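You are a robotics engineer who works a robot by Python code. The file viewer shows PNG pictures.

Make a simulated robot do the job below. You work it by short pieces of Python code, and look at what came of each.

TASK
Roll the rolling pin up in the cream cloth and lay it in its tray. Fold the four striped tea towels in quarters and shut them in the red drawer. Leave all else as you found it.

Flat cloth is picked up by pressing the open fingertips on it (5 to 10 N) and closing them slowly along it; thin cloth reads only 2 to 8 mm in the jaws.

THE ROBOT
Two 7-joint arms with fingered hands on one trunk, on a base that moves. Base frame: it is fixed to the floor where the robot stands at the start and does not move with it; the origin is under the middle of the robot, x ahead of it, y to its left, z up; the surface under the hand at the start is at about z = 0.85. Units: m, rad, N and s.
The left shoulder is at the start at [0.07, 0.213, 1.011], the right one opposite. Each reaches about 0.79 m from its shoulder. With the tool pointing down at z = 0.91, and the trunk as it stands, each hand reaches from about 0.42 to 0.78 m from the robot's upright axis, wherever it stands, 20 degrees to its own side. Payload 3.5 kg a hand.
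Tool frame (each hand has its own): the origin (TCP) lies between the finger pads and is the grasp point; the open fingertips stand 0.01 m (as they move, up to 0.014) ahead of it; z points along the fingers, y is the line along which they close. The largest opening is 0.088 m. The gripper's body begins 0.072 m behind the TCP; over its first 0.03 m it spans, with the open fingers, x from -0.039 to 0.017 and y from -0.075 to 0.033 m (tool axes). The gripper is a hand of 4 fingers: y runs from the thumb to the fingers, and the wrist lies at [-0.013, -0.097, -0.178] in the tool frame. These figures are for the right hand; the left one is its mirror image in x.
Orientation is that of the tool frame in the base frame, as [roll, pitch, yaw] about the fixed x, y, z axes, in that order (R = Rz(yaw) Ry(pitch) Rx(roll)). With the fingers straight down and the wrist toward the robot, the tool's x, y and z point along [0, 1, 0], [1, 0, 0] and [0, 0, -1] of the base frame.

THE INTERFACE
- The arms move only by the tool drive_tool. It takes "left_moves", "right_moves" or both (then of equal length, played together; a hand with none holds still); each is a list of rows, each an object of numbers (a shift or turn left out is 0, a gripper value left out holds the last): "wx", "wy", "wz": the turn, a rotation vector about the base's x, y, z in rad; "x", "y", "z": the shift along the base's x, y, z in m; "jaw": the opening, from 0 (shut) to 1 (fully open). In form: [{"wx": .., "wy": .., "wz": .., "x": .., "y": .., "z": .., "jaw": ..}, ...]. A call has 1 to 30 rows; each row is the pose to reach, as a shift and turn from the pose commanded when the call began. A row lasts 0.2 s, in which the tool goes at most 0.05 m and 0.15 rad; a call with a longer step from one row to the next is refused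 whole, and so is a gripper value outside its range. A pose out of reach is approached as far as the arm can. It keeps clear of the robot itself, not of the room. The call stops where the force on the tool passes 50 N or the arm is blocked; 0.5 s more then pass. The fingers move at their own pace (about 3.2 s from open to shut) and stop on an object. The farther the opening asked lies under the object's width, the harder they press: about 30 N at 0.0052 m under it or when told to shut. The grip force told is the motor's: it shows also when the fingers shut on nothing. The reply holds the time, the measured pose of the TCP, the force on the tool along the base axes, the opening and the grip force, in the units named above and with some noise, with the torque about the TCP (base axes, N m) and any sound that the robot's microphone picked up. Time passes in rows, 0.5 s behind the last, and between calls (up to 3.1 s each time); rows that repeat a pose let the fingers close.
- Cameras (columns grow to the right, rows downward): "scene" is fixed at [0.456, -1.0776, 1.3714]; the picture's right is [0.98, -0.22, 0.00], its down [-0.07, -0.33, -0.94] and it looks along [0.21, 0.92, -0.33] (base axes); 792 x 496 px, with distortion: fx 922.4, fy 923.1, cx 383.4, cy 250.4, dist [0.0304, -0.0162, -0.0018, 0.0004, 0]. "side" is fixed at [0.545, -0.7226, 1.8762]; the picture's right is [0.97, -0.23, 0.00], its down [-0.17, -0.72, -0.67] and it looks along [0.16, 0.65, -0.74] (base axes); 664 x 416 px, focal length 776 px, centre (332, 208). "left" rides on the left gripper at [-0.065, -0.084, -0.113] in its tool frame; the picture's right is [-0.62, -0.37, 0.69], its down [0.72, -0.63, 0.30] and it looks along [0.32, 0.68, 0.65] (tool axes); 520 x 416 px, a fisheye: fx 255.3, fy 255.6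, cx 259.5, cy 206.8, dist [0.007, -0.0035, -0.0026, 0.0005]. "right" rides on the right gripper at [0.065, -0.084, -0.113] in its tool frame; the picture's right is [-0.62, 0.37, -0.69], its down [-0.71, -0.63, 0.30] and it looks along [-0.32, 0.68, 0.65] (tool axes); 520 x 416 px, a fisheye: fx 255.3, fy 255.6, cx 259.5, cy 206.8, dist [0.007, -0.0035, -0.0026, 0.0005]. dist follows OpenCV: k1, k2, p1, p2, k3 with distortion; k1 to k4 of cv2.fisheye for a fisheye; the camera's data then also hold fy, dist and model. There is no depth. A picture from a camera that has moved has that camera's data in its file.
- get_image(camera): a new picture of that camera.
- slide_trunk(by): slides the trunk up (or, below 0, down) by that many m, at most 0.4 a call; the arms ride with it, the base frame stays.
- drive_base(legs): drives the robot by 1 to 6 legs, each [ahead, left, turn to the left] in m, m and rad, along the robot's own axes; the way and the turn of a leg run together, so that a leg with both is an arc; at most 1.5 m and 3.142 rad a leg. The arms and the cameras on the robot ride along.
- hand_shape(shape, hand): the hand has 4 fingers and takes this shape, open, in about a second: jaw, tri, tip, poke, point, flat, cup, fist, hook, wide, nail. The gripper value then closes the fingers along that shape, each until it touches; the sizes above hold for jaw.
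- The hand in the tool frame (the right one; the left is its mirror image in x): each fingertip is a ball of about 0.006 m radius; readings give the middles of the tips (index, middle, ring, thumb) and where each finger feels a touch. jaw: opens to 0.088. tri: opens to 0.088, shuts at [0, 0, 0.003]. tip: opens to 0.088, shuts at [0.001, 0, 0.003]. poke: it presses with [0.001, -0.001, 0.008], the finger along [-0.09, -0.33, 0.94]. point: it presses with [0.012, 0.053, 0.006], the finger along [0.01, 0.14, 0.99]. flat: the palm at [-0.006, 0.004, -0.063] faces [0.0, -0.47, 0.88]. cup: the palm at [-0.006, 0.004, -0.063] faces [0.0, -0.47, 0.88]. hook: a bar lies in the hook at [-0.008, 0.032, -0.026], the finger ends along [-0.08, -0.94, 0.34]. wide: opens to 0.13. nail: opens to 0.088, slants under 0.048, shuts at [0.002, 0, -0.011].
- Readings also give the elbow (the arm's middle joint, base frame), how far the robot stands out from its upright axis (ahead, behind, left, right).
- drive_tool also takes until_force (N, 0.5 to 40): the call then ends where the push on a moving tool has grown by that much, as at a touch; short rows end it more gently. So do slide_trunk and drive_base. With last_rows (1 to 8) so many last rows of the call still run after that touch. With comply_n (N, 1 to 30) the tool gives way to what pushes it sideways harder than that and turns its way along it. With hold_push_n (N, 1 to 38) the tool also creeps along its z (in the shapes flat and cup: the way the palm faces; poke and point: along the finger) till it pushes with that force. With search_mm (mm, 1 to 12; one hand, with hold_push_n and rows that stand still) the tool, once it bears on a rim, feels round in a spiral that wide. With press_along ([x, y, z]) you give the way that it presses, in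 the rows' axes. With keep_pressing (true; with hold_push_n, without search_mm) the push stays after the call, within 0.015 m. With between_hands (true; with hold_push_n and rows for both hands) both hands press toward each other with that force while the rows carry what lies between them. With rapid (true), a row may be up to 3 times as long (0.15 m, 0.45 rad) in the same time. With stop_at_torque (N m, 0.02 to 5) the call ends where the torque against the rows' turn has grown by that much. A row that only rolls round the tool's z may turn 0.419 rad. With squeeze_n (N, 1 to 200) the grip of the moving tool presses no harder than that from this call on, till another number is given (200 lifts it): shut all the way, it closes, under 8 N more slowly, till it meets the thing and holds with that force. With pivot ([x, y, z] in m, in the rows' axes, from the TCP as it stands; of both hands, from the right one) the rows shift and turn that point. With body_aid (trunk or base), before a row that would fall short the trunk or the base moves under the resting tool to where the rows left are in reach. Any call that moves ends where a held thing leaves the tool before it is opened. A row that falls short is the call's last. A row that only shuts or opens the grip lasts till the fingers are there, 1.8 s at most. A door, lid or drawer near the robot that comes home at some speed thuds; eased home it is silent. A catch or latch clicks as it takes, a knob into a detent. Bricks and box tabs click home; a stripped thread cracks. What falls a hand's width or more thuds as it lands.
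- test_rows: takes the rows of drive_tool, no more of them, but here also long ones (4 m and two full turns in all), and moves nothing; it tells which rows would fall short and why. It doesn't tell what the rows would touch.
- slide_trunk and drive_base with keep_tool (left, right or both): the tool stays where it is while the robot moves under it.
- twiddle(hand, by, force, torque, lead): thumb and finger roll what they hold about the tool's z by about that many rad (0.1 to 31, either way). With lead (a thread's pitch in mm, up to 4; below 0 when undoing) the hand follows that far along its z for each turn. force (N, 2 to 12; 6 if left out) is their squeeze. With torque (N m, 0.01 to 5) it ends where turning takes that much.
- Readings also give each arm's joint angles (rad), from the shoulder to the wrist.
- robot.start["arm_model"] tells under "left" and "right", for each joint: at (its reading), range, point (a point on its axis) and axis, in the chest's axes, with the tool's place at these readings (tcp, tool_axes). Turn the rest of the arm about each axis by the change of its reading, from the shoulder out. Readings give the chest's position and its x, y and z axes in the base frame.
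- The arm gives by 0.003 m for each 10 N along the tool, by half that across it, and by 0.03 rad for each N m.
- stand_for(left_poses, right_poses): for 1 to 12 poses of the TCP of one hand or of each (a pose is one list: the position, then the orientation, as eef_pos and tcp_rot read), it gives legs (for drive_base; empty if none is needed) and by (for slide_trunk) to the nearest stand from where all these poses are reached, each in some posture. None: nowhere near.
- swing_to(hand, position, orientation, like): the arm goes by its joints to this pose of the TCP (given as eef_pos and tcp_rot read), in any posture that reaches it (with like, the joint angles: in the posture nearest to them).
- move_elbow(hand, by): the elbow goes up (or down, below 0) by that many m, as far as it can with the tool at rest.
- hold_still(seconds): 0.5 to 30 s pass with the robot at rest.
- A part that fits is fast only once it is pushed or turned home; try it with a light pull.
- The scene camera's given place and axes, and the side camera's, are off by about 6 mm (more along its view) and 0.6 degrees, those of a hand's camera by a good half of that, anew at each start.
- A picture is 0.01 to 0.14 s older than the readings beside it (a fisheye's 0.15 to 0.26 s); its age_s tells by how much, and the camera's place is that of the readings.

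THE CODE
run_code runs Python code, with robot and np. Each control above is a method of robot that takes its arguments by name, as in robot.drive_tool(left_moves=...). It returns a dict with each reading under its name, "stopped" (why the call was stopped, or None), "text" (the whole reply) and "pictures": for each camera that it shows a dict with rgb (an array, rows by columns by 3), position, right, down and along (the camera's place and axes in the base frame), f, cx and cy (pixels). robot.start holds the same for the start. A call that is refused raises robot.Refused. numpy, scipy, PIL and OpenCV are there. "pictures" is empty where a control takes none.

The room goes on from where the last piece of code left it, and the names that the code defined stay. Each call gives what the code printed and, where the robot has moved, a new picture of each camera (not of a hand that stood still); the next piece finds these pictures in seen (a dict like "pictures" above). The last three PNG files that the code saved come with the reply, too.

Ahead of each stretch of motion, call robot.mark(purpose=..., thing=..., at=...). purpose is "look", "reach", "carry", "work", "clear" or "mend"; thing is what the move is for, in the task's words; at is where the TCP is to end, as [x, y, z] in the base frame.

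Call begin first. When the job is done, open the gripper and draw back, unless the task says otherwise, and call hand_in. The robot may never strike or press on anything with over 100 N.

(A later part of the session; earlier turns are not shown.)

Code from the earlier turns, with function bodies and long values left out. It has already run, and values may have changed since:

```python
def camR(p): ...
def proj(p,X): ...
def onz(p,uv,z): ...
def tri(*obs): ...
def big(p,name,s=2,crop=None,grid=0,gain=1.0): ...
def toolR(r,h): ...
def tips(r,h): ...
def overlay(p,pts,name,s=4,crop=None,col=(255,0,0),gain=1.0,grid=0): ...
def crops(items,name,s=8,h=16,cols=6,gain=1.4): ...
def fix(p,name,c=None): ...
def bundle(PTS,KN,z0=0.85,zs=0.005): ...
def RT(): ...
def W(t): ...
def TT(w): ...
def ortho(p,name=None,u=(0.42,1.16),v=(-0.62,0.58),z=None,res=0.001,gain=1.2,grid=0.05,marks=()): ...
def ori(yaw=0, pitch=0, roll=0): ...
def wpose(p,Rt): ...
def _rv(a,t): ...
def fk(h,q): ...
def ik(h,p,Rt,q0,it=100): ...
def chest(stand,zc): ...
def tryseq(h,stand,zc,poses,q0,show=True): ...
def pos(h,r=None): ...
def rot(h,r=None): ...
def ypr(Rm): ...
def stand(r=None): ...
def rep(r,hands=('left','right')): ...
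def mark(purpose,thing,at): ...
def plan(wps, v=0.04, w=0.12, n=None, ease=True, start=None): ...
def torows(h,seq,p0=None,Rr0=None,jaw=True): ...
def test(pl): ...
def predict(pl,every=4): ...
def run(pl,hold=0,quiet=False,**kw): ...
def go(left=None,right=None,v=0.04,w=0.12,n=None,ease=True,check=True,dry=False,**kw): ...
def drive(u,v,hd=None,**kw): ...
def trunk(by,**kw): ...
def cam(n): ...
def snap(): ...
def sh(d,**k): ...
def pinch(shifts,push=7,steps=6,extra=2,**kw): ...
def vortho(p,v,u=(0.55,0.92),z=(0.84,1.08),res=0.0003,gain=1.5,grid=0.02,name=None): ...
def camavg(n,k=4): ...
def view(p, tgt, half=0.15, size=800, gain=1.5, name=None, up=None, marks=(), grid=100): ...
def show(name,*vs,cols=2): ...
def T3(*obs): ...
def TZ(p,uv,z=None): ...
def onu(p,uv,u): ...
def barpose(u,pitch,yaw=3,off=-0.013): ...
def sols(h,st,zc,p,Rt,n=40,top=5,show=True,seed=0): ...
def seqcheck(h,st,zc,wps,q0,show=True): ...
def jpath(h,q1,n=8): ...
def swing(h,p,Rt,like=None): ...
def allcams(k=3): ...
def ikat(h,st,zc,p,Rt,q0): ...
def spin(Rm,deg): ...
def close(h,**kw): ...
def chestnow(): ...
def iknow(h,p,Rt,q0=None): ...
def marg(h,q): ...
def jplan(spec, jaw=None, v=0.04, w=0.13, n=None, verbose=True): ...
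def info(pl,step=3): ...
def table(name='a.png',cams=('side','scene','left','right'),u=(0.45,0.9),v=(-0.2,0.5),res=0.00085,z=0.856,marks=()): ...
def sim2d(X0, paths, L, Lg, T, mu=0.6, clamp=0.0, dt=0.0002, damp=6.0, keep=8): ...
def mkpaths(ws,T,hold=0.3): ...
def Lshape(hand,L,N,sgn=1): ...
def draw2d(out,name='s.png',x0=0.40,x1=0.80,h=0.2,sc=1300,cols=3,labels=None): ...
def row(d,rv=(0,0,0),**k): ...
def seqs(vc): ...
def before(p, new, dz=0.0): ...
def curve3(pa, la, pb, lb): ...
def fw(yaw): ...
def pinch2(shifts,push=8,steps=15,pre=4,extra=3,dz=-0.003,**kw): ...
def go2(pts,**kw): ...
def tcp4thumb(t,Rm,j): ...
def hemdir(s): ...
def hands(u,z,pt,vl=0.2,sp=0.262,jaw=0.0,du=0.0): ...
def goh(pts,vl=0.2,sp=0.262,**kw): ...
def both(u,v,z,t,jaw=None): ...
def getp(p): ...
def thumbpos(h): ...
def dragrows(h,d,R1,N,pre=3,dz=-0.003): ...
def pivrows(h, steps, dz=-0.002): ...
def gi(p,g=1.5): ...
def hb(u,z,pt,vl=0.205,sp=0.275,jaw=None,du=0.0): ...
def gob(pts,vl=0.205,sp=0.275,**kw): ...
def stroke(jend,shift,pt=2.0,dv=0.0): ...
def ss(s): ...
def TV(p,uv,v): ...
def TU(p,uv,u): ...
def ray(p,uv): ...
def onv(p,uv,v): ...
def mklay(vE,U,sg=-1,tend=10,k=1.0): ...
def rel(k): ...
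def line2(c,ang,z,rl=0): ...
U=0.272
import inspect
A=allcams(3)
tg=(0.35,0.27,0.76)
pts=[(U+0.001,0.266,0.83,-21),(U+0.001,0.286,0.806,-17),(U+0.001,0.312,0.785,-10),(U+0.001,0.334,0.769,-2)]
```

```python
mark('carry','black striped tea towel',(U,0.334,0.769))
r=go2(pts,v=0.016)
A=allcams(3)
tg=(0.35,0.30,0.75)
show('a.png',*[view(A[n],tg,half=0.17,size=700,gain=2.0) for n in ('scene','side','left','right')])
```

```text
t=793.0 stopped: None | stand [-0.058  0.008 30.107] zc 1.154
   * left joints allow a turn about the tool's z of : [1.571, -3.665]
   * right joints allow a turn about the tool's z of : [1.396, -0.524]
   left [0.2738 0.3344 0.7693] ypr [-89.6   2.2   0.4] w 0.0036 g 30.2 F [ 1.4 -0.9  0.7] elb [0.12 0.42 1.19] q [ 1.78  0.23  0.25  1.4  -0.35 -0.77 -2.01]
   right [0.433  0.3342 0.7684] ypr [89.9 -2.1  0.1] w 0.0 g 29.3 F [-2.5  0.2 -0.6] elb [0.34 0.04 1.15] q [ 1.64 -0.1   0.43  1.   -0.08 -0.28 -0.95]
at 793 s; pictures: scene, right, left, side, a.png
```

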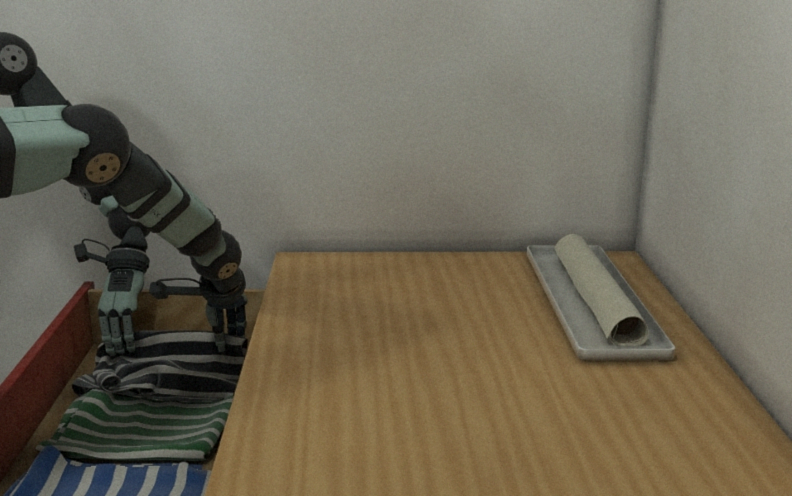

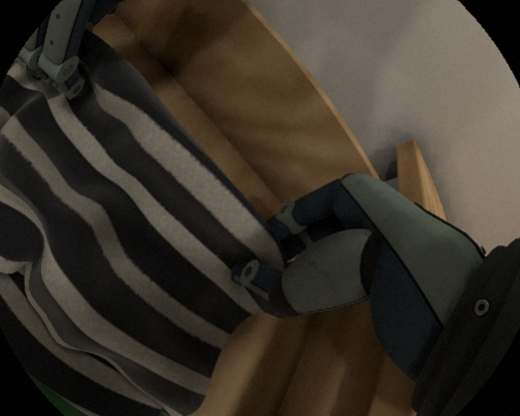

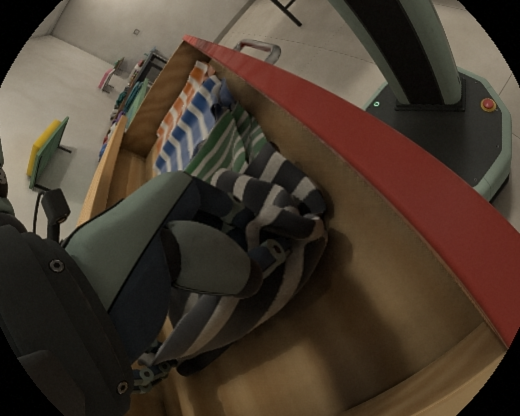

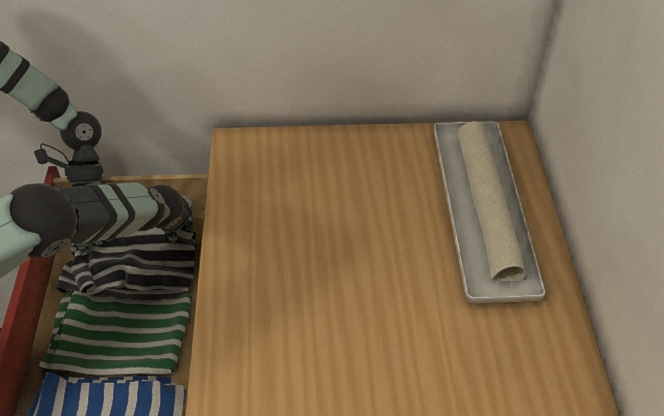

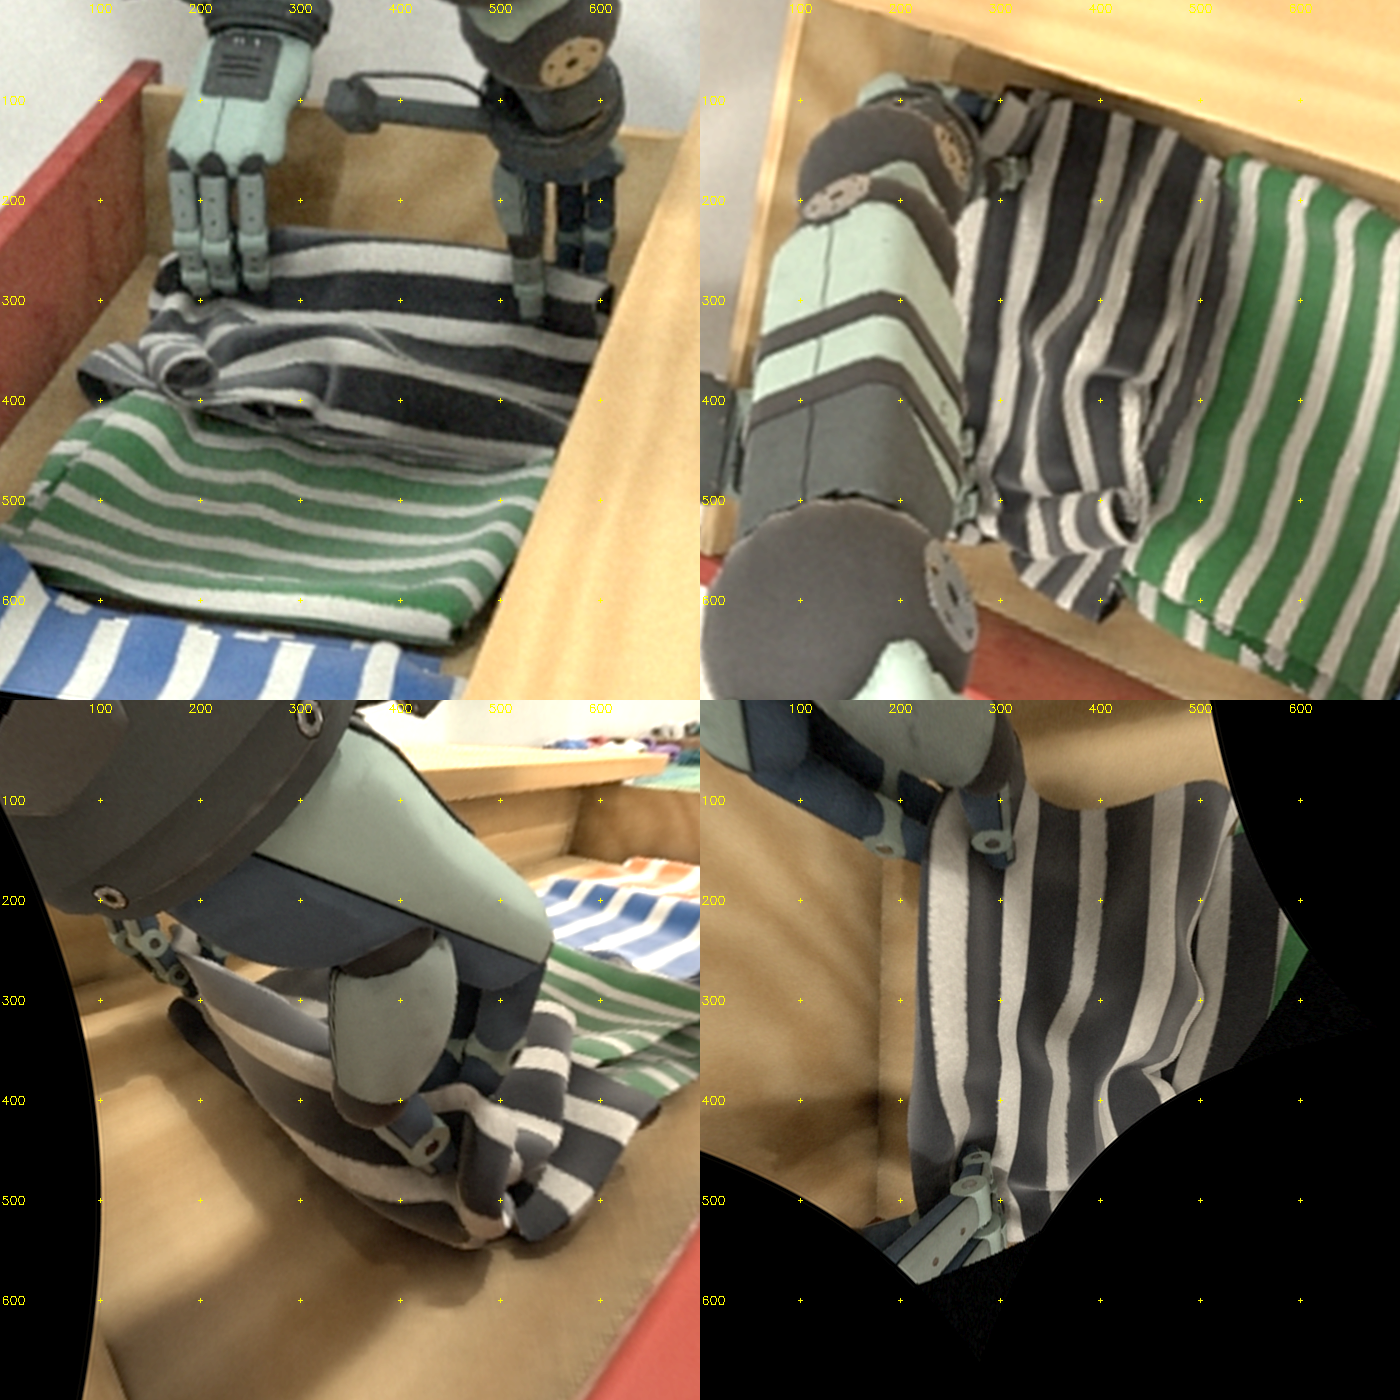

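```python
tg=(0.28,0.29,0.75)
show('a.png',*[view(A[n],tg,half=0.1,size=700,gain=2.2) for n in ('scene','side','left','right')])
table('b.png',u=(0.18,0.52),v=(0.1,0.44),res=0.0005,z=0.745)
```

```text
at 793 s; pictures: a.png, b.png
```

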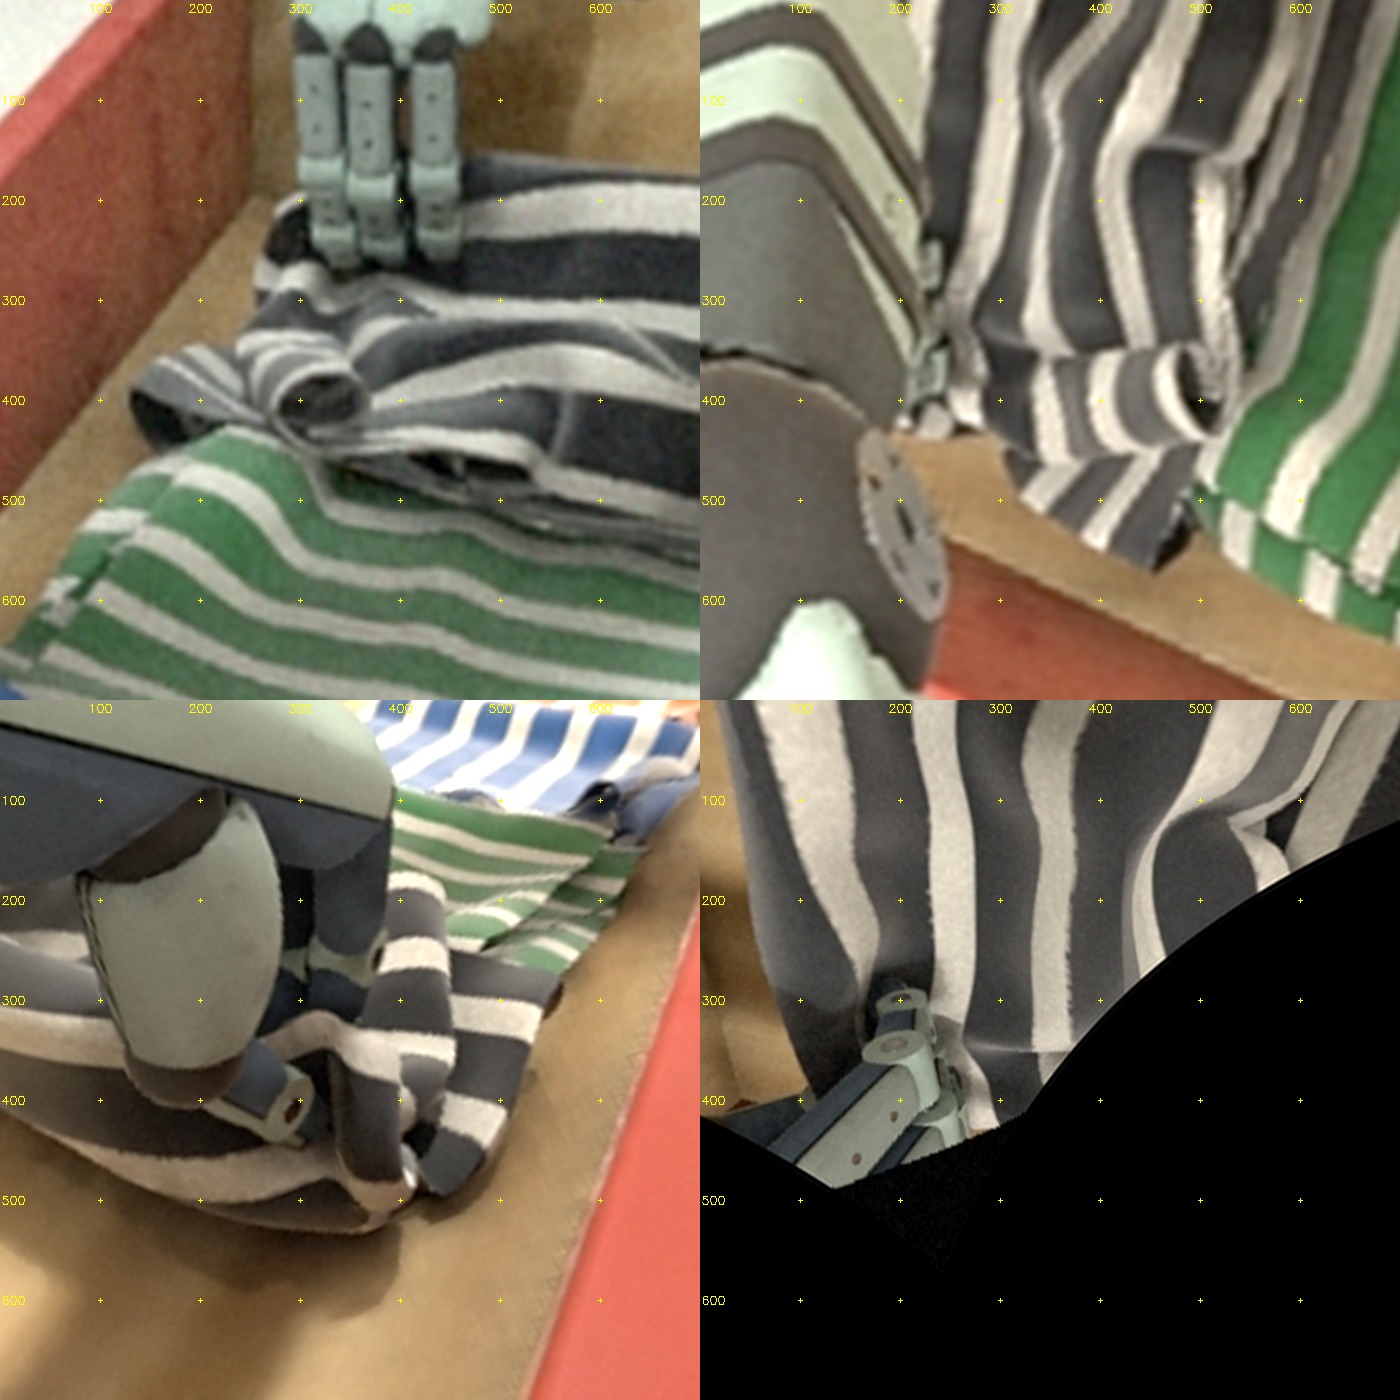

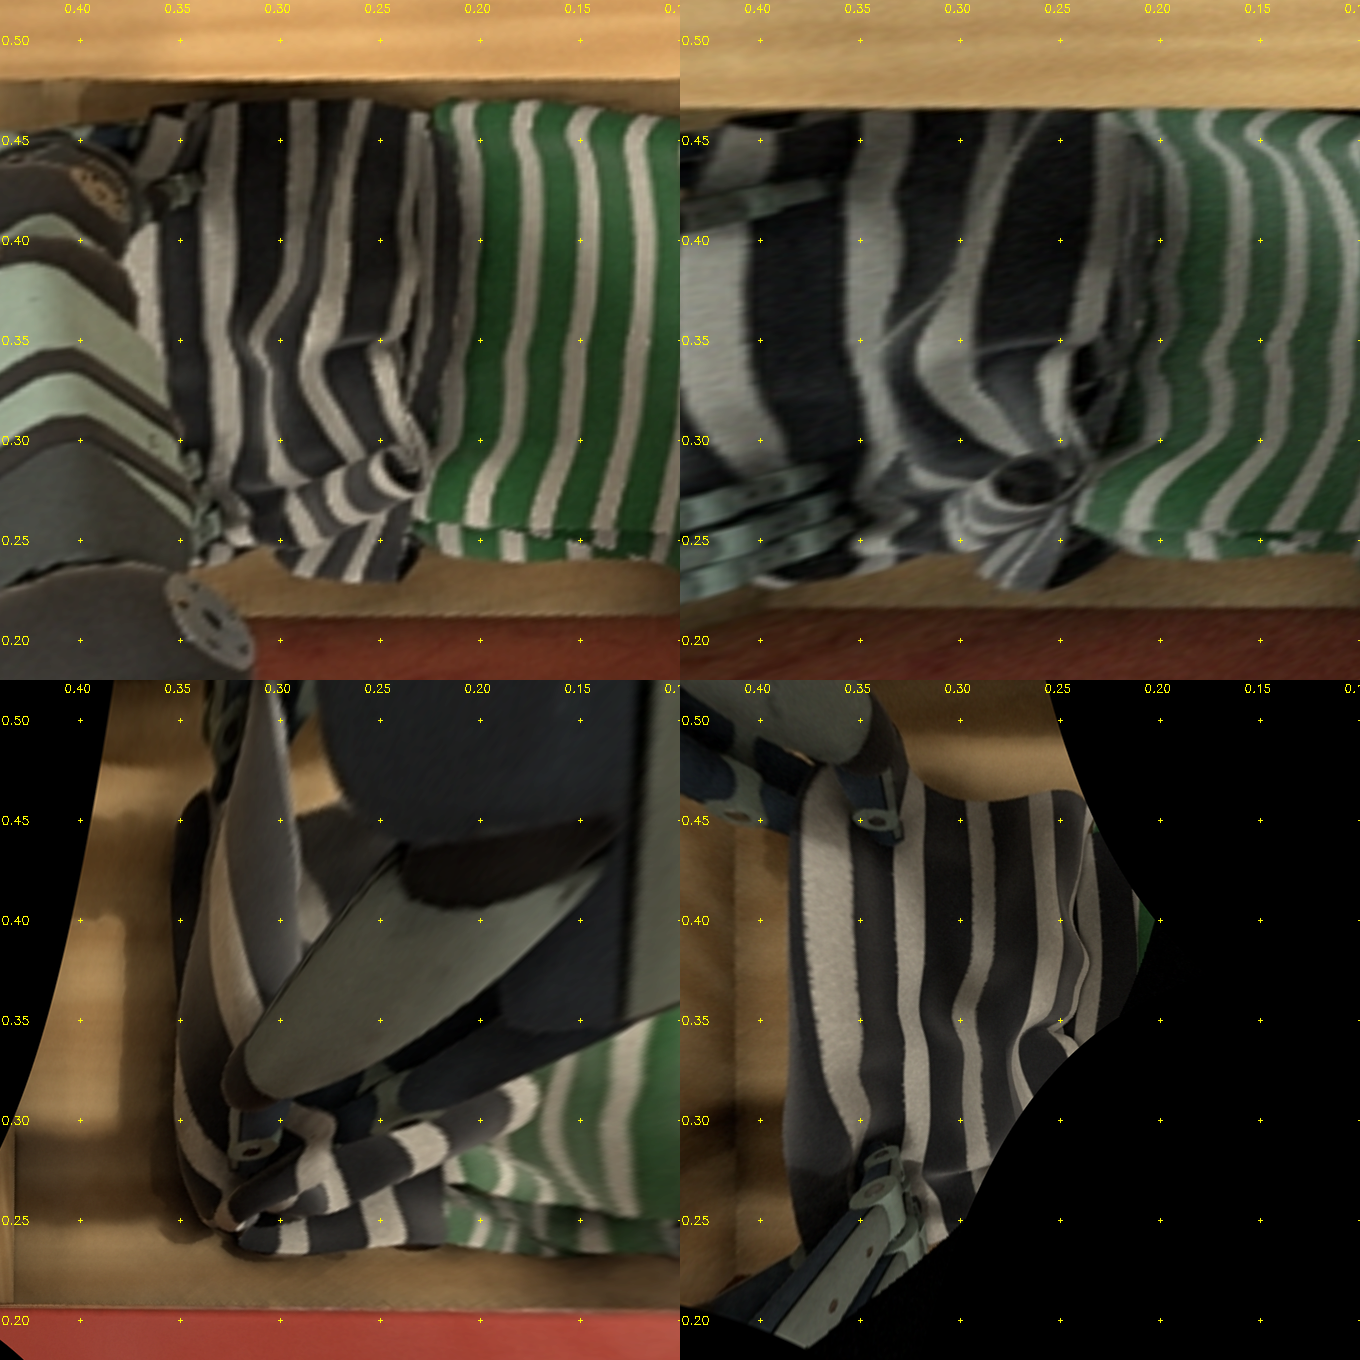

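```python
mark('carry','black striped tea towel',(U,0.355,0.763))
r=go(left=[((U+0.001,0.356,0.763),ori(-90,2,0),None)],right=[((U+0.161,0.347,0.762),ori(90,-2,0),None)],v=0.009)
A=allcams(3)
tg=(0.33,0.30,0.75)
show('a.png',*[view(A[n],tg,half=0.15,size=700,gain=2.0) for n in ('scene','side','left','right')])
```

```text
t=794.4 stopped: None | stand [-0.058  0.008 30.107] zc 1.154
   * left joints allow a turn about the tool's z of : [1.571, -3.665]
   * right joints allow a turn about the tool's z of : [1.222, -0.349]
   left [0.2732 0.356  0.7627] ypr [-90.3   1.8  -0.2] w 0.0036 g 30.4 F [ 2.  -1.   0.5] elb [0.11 0.43 1.18] q [ 1.74  0.24  0.23  1.32 -0.36 -0.84 -2.02]
   right [0.4328 0.347  0.7618] ypr [89.8 -2.1  0.1] w 0.0 g 30.5 F [-2.8  0.6 -0.4] elb [0.34 0.05 1.13] q [ 1.58 -0.14  0.43  0.89 -0.07 -0.32 -0.94]
at 794 s; pictures: scene, right, left, side, a.png
```

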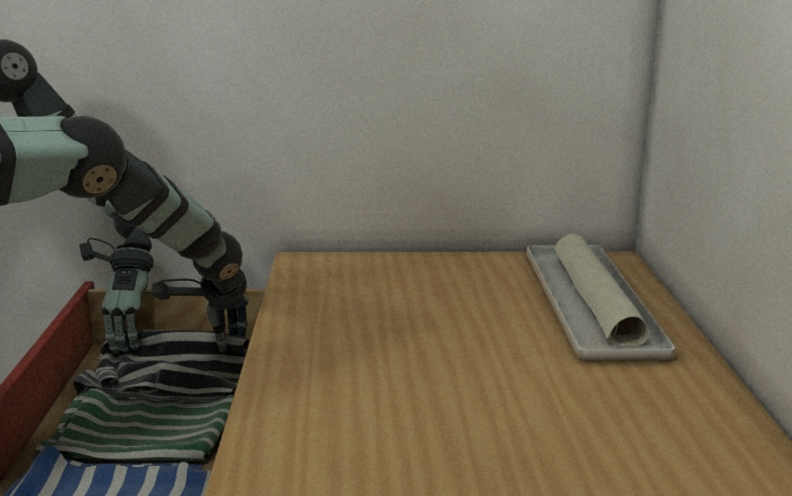

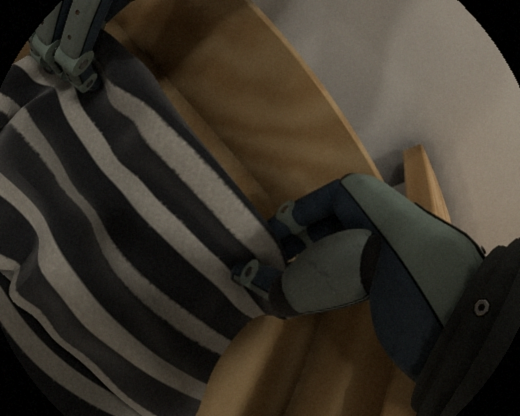

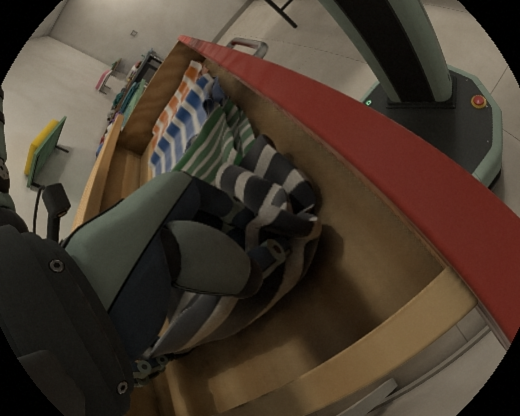

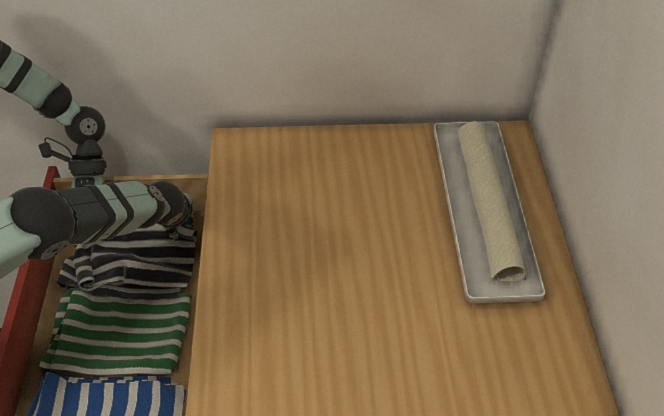

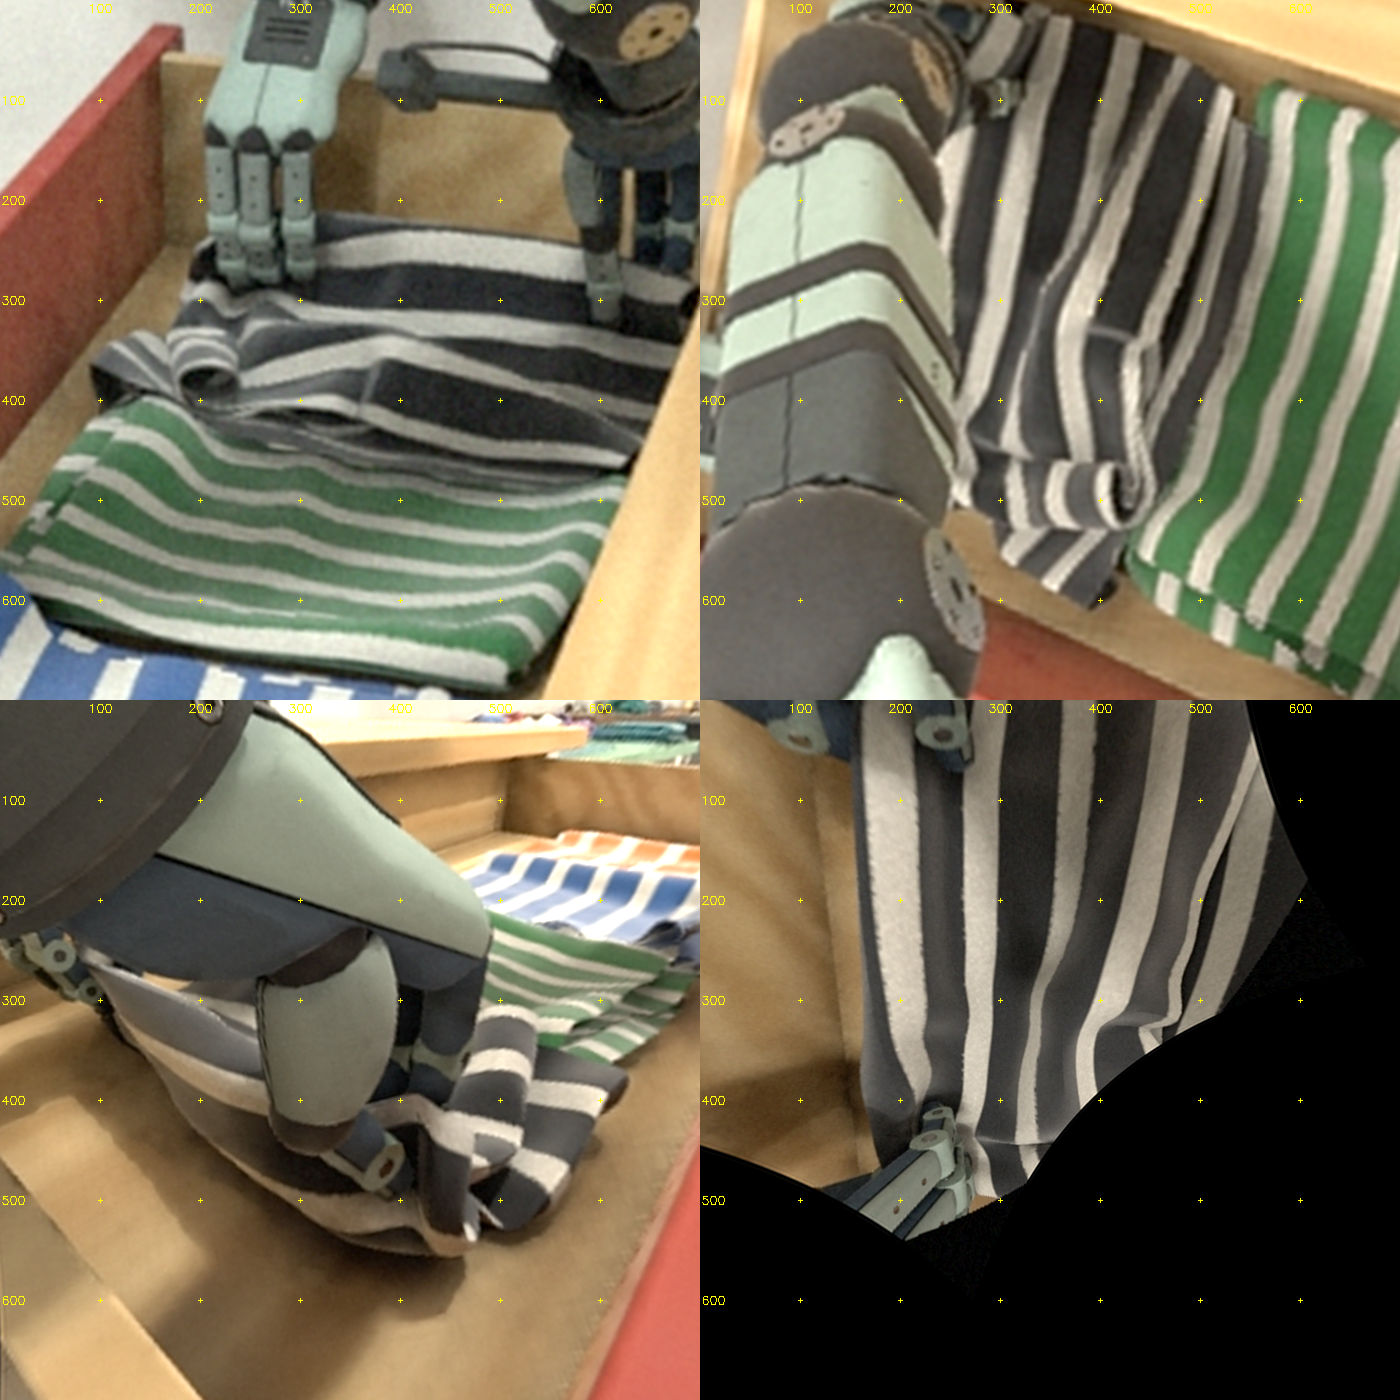

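```python
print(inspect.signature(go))
L=[((0.273,0.357,0.765),ori(-90,2,0),0.38)]
R=[((0.433,0.351,0.764),ori(90,-2,0),0.38)]
L2=[((0.273,0.352,0.82),ori(-90,2,0),0.38),((0.275,0.31,0.89),ori(-85,2,0),0.38)]
R2=[((0.430,0.345,0.82),ori(90,-2,0),0.38),((0.42,0.25,0.93),ori(80,0,0),0.38)]
_=go(left=L+L2,right=R+R2,dry=True)
```

```text
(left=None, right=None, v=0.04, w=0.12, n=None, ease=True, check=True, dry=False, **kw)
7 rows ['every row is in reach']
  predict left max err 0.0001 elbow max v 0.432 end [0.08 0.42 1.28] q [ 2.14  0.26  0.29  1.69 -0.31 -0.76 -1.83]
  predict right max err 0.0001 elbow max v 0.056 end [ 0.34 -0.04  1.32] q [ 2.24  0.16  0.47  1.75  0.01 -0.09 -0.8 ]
at 794 s; pictures: scene, side
```

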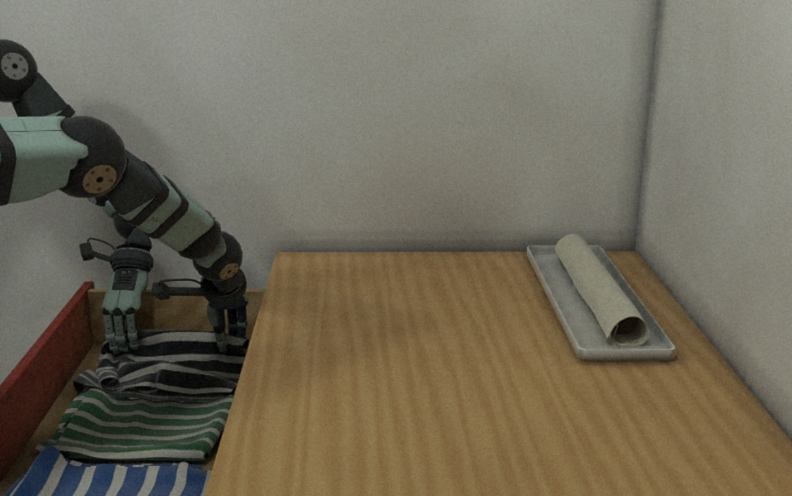

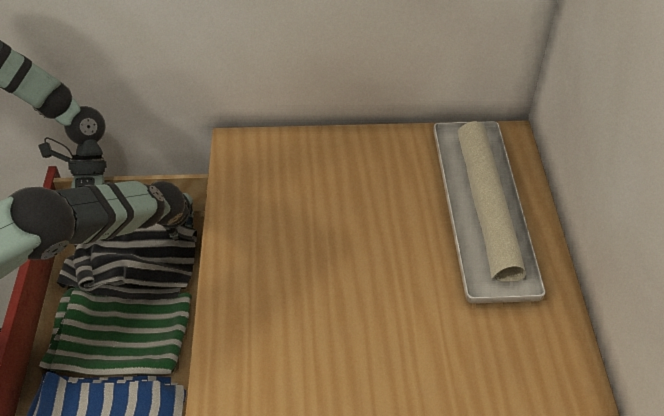

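```python
mark('clear','black striped tea towel',(0.275,0.31,0.89))
r=go(left=L,right=R,n=6,ease=False)
r=go(left=L2,right=R2,v=0.025)
A=allcams(3)
tg=(0.33,0.30,0.75)
show('a.png',*[view(A[n],tg,half=0.16,size=700,gain=2.0) for n in ('scene','side','left','right')])
table('b.png',u=(0.18,0.52),v=(0.1,0.44),res=0.0005,z=0.745)
```

```text
t=796.0 stopped: None | stand [-0.058  0.008 30.107] zc 1.154
   * left joints allow a turn about the tool's z of : [1.571, -3.665]
   * right joints allow a turn about the tool's z of : [1.222, -0.349]
   left [0.2719 0.357  0.7646] ypr [-89.9   2.3  -0.3] w 0.0314 g 0.0 F [ 0.3 -0.6  0.7] elb [0.11 0.43 1.18] q [ 1.74  0.25  0.24  1.32 -0.37 -0.84 -2.02]
   right [0.4331 0.351  0.7641] ypr [90.3 -2.2  0. ] w 0.0297 g 0.1 F [-0.8  0.5  0. ] elb [0.33 0.05 1.13] q [ 1.58 -0.15  0.43  0.87 -0.07 -0.34 -0.94]
t=799.0 stopped: None | stand [-0.058  0.008 30.107] zc 1.154
   * left joints allow a turn about the tool's z of : [1.396, -4.014]
   * right joints allow a turn about the tool's z of : [1.745, -2.094]
   left [0.275  0.3098 0.8908] ypr [-85.3   1.8   0.3] w 0.033 g 0.1 F [ 0.7 -0.7  0.3] elb [0.08 0.41 1.29] q [ 2.15  0.26  0.27  1.7  -0.33 -0.76 -1.83]
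   right [0.4209 0.2494 0.9306] ypr [80.1  0.3 -0.2] w 0.0333 g 0.1 F [-1.2  0.3 -0.4] elb [ 0.35 -0.05  1.31] q [ 2.23  0.2   0.51  1.76  0.06 -0.08 -0.84]
at 799 s; pictures: scene, right, left, side, a.png, b.png
```

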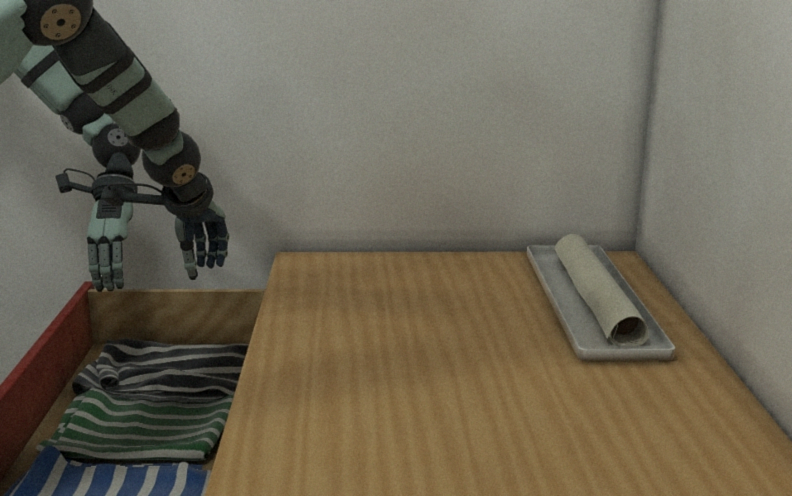

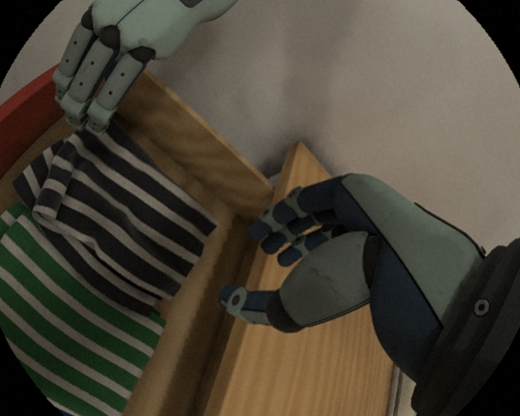

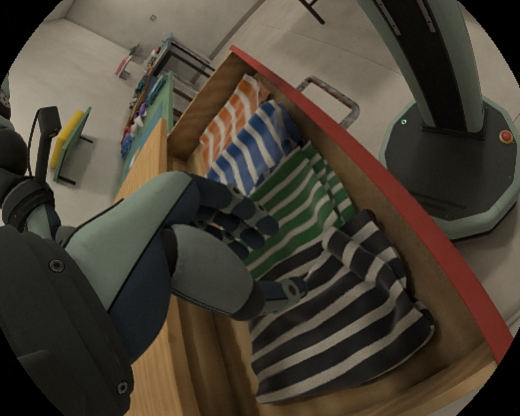

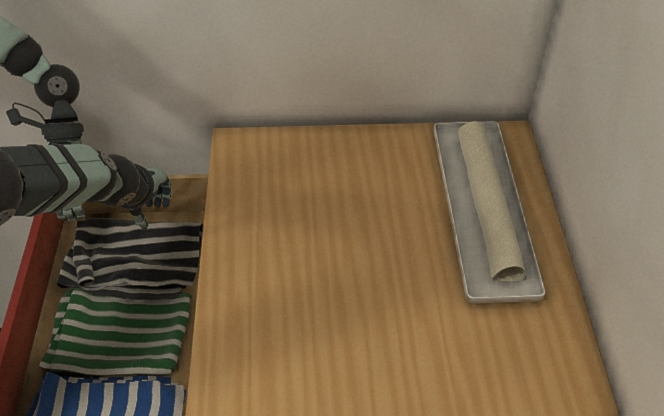

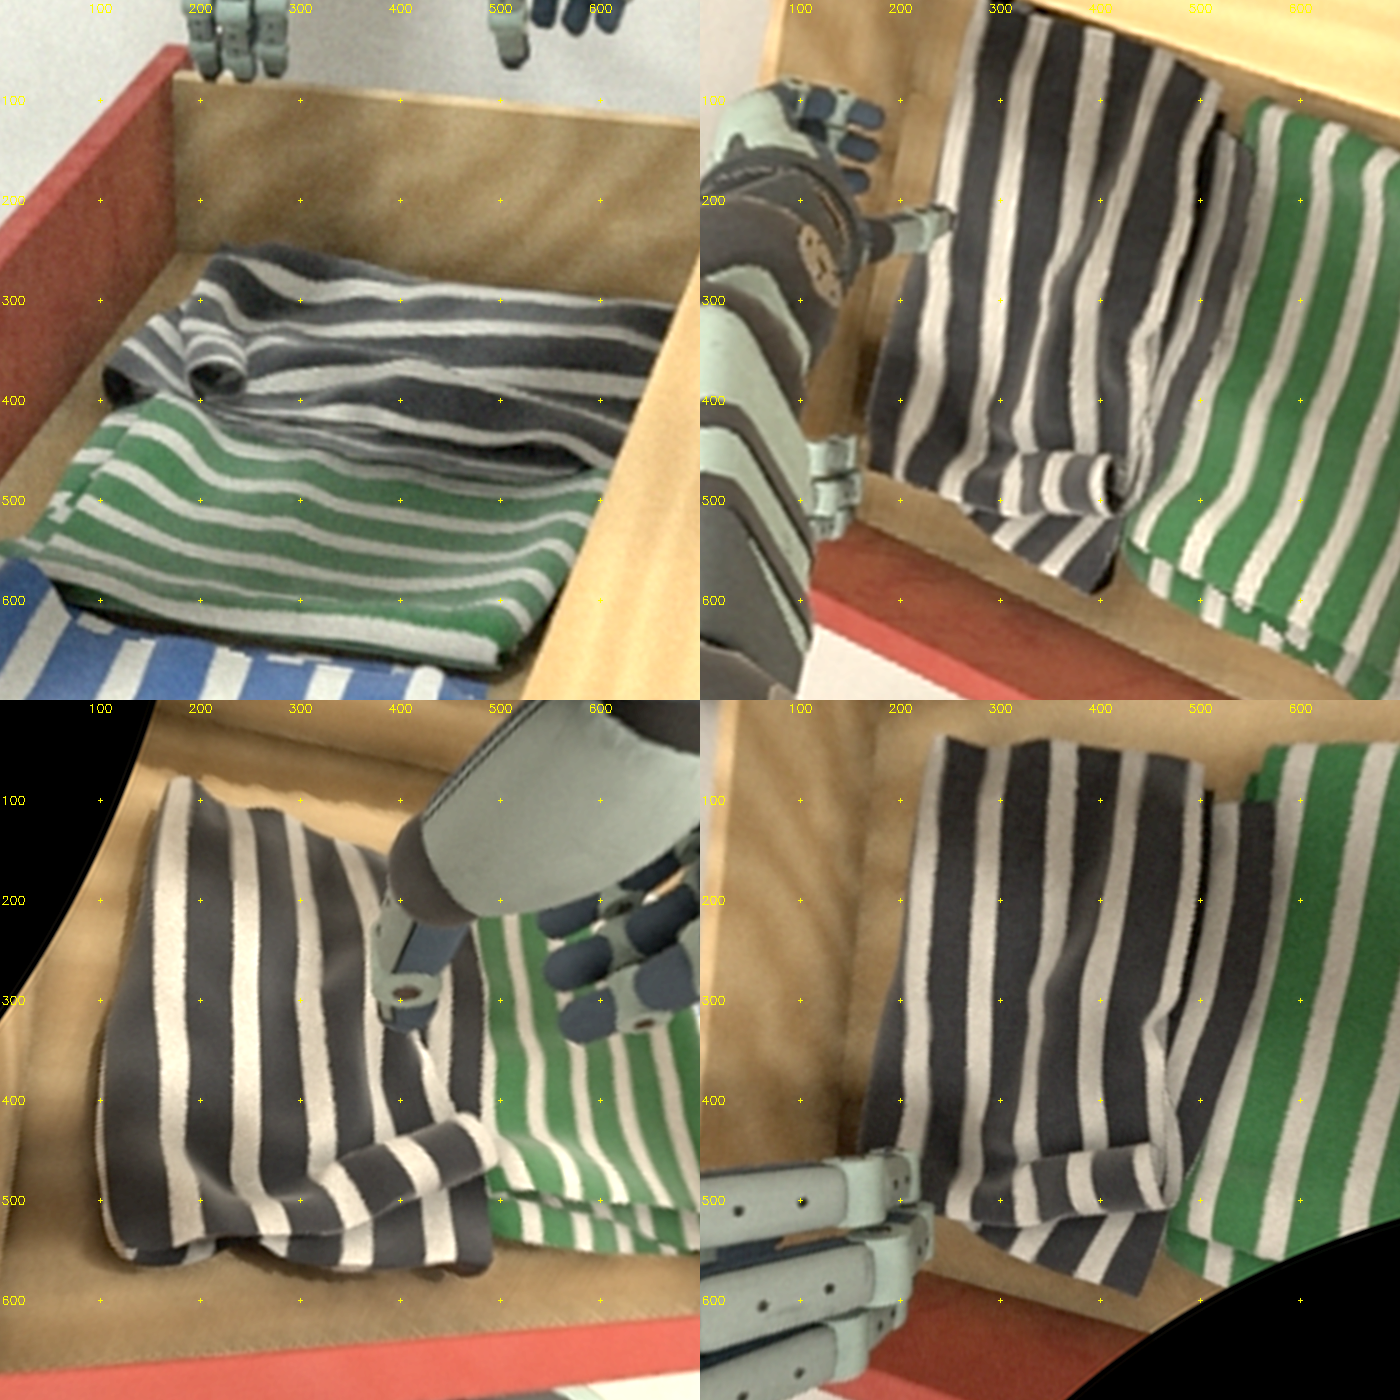

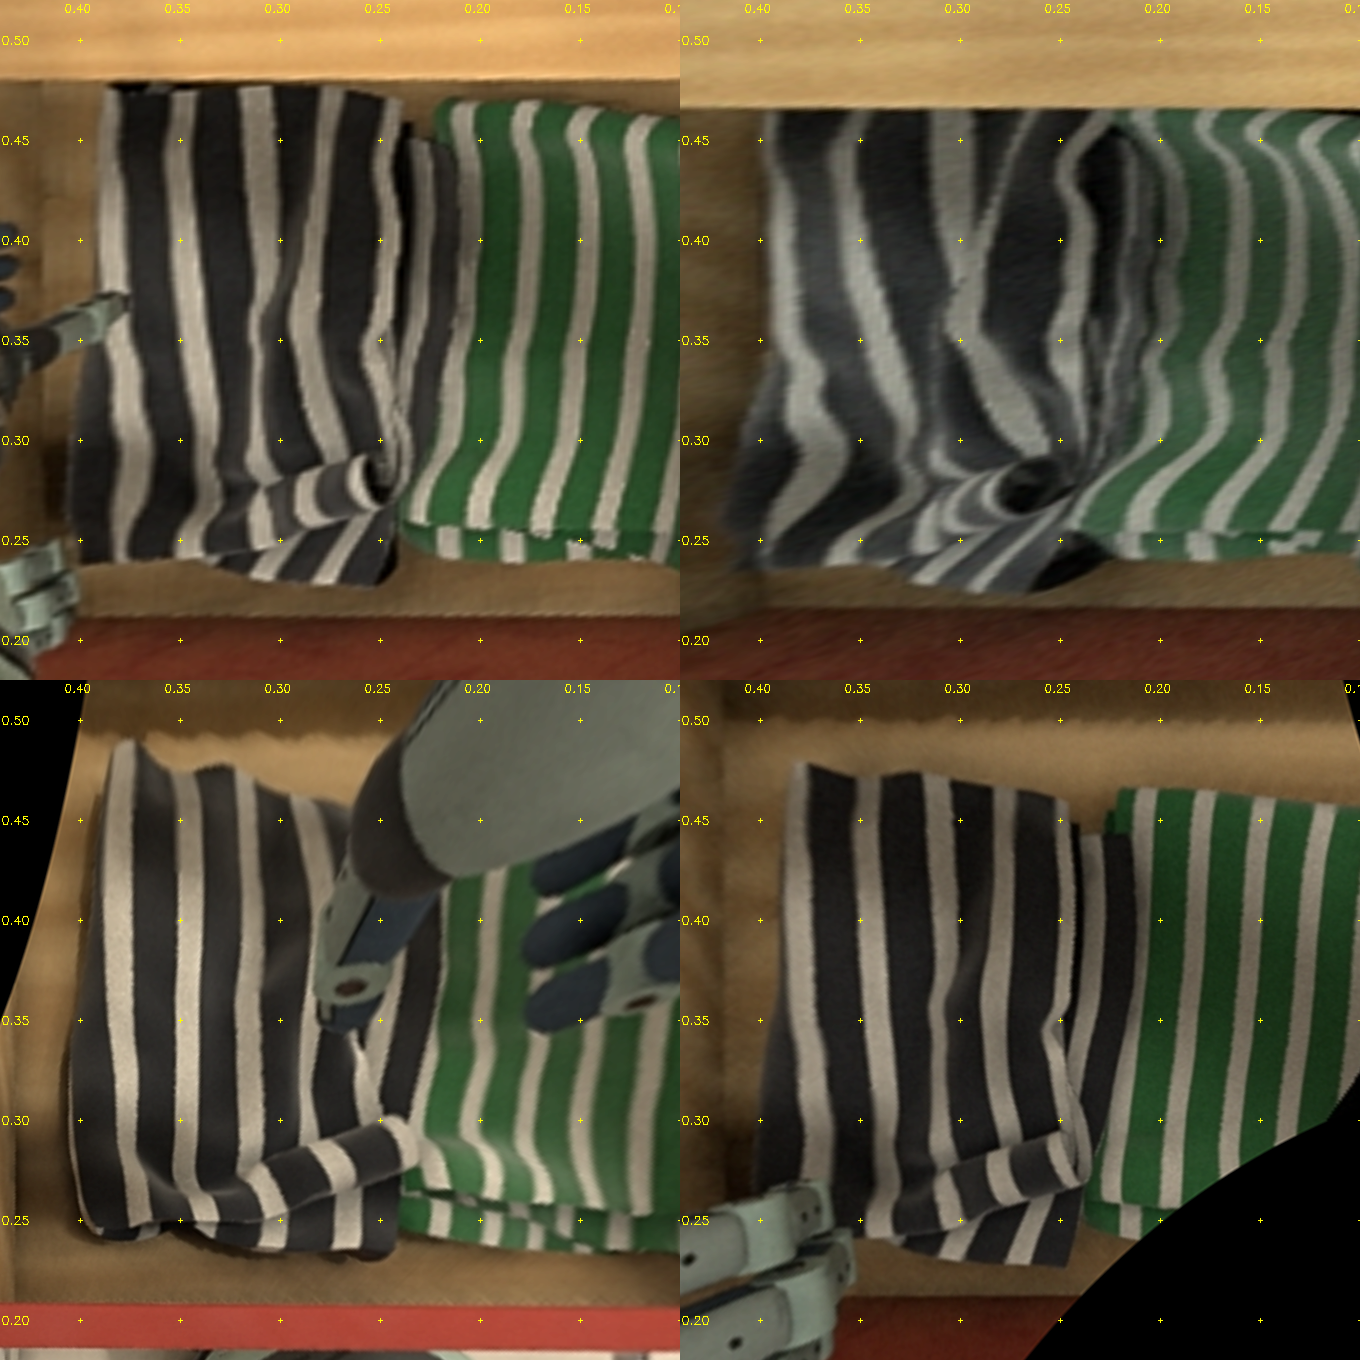

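```python
tg=(0.275,0.27,0.76)
V={n:view(A[n],tg,half=0.07,size=700,gain=2.3) for n in ('scene','side','left','right')}
show('a.png',*V.values())
```

```text
at 799 s; pictures: a.png
```

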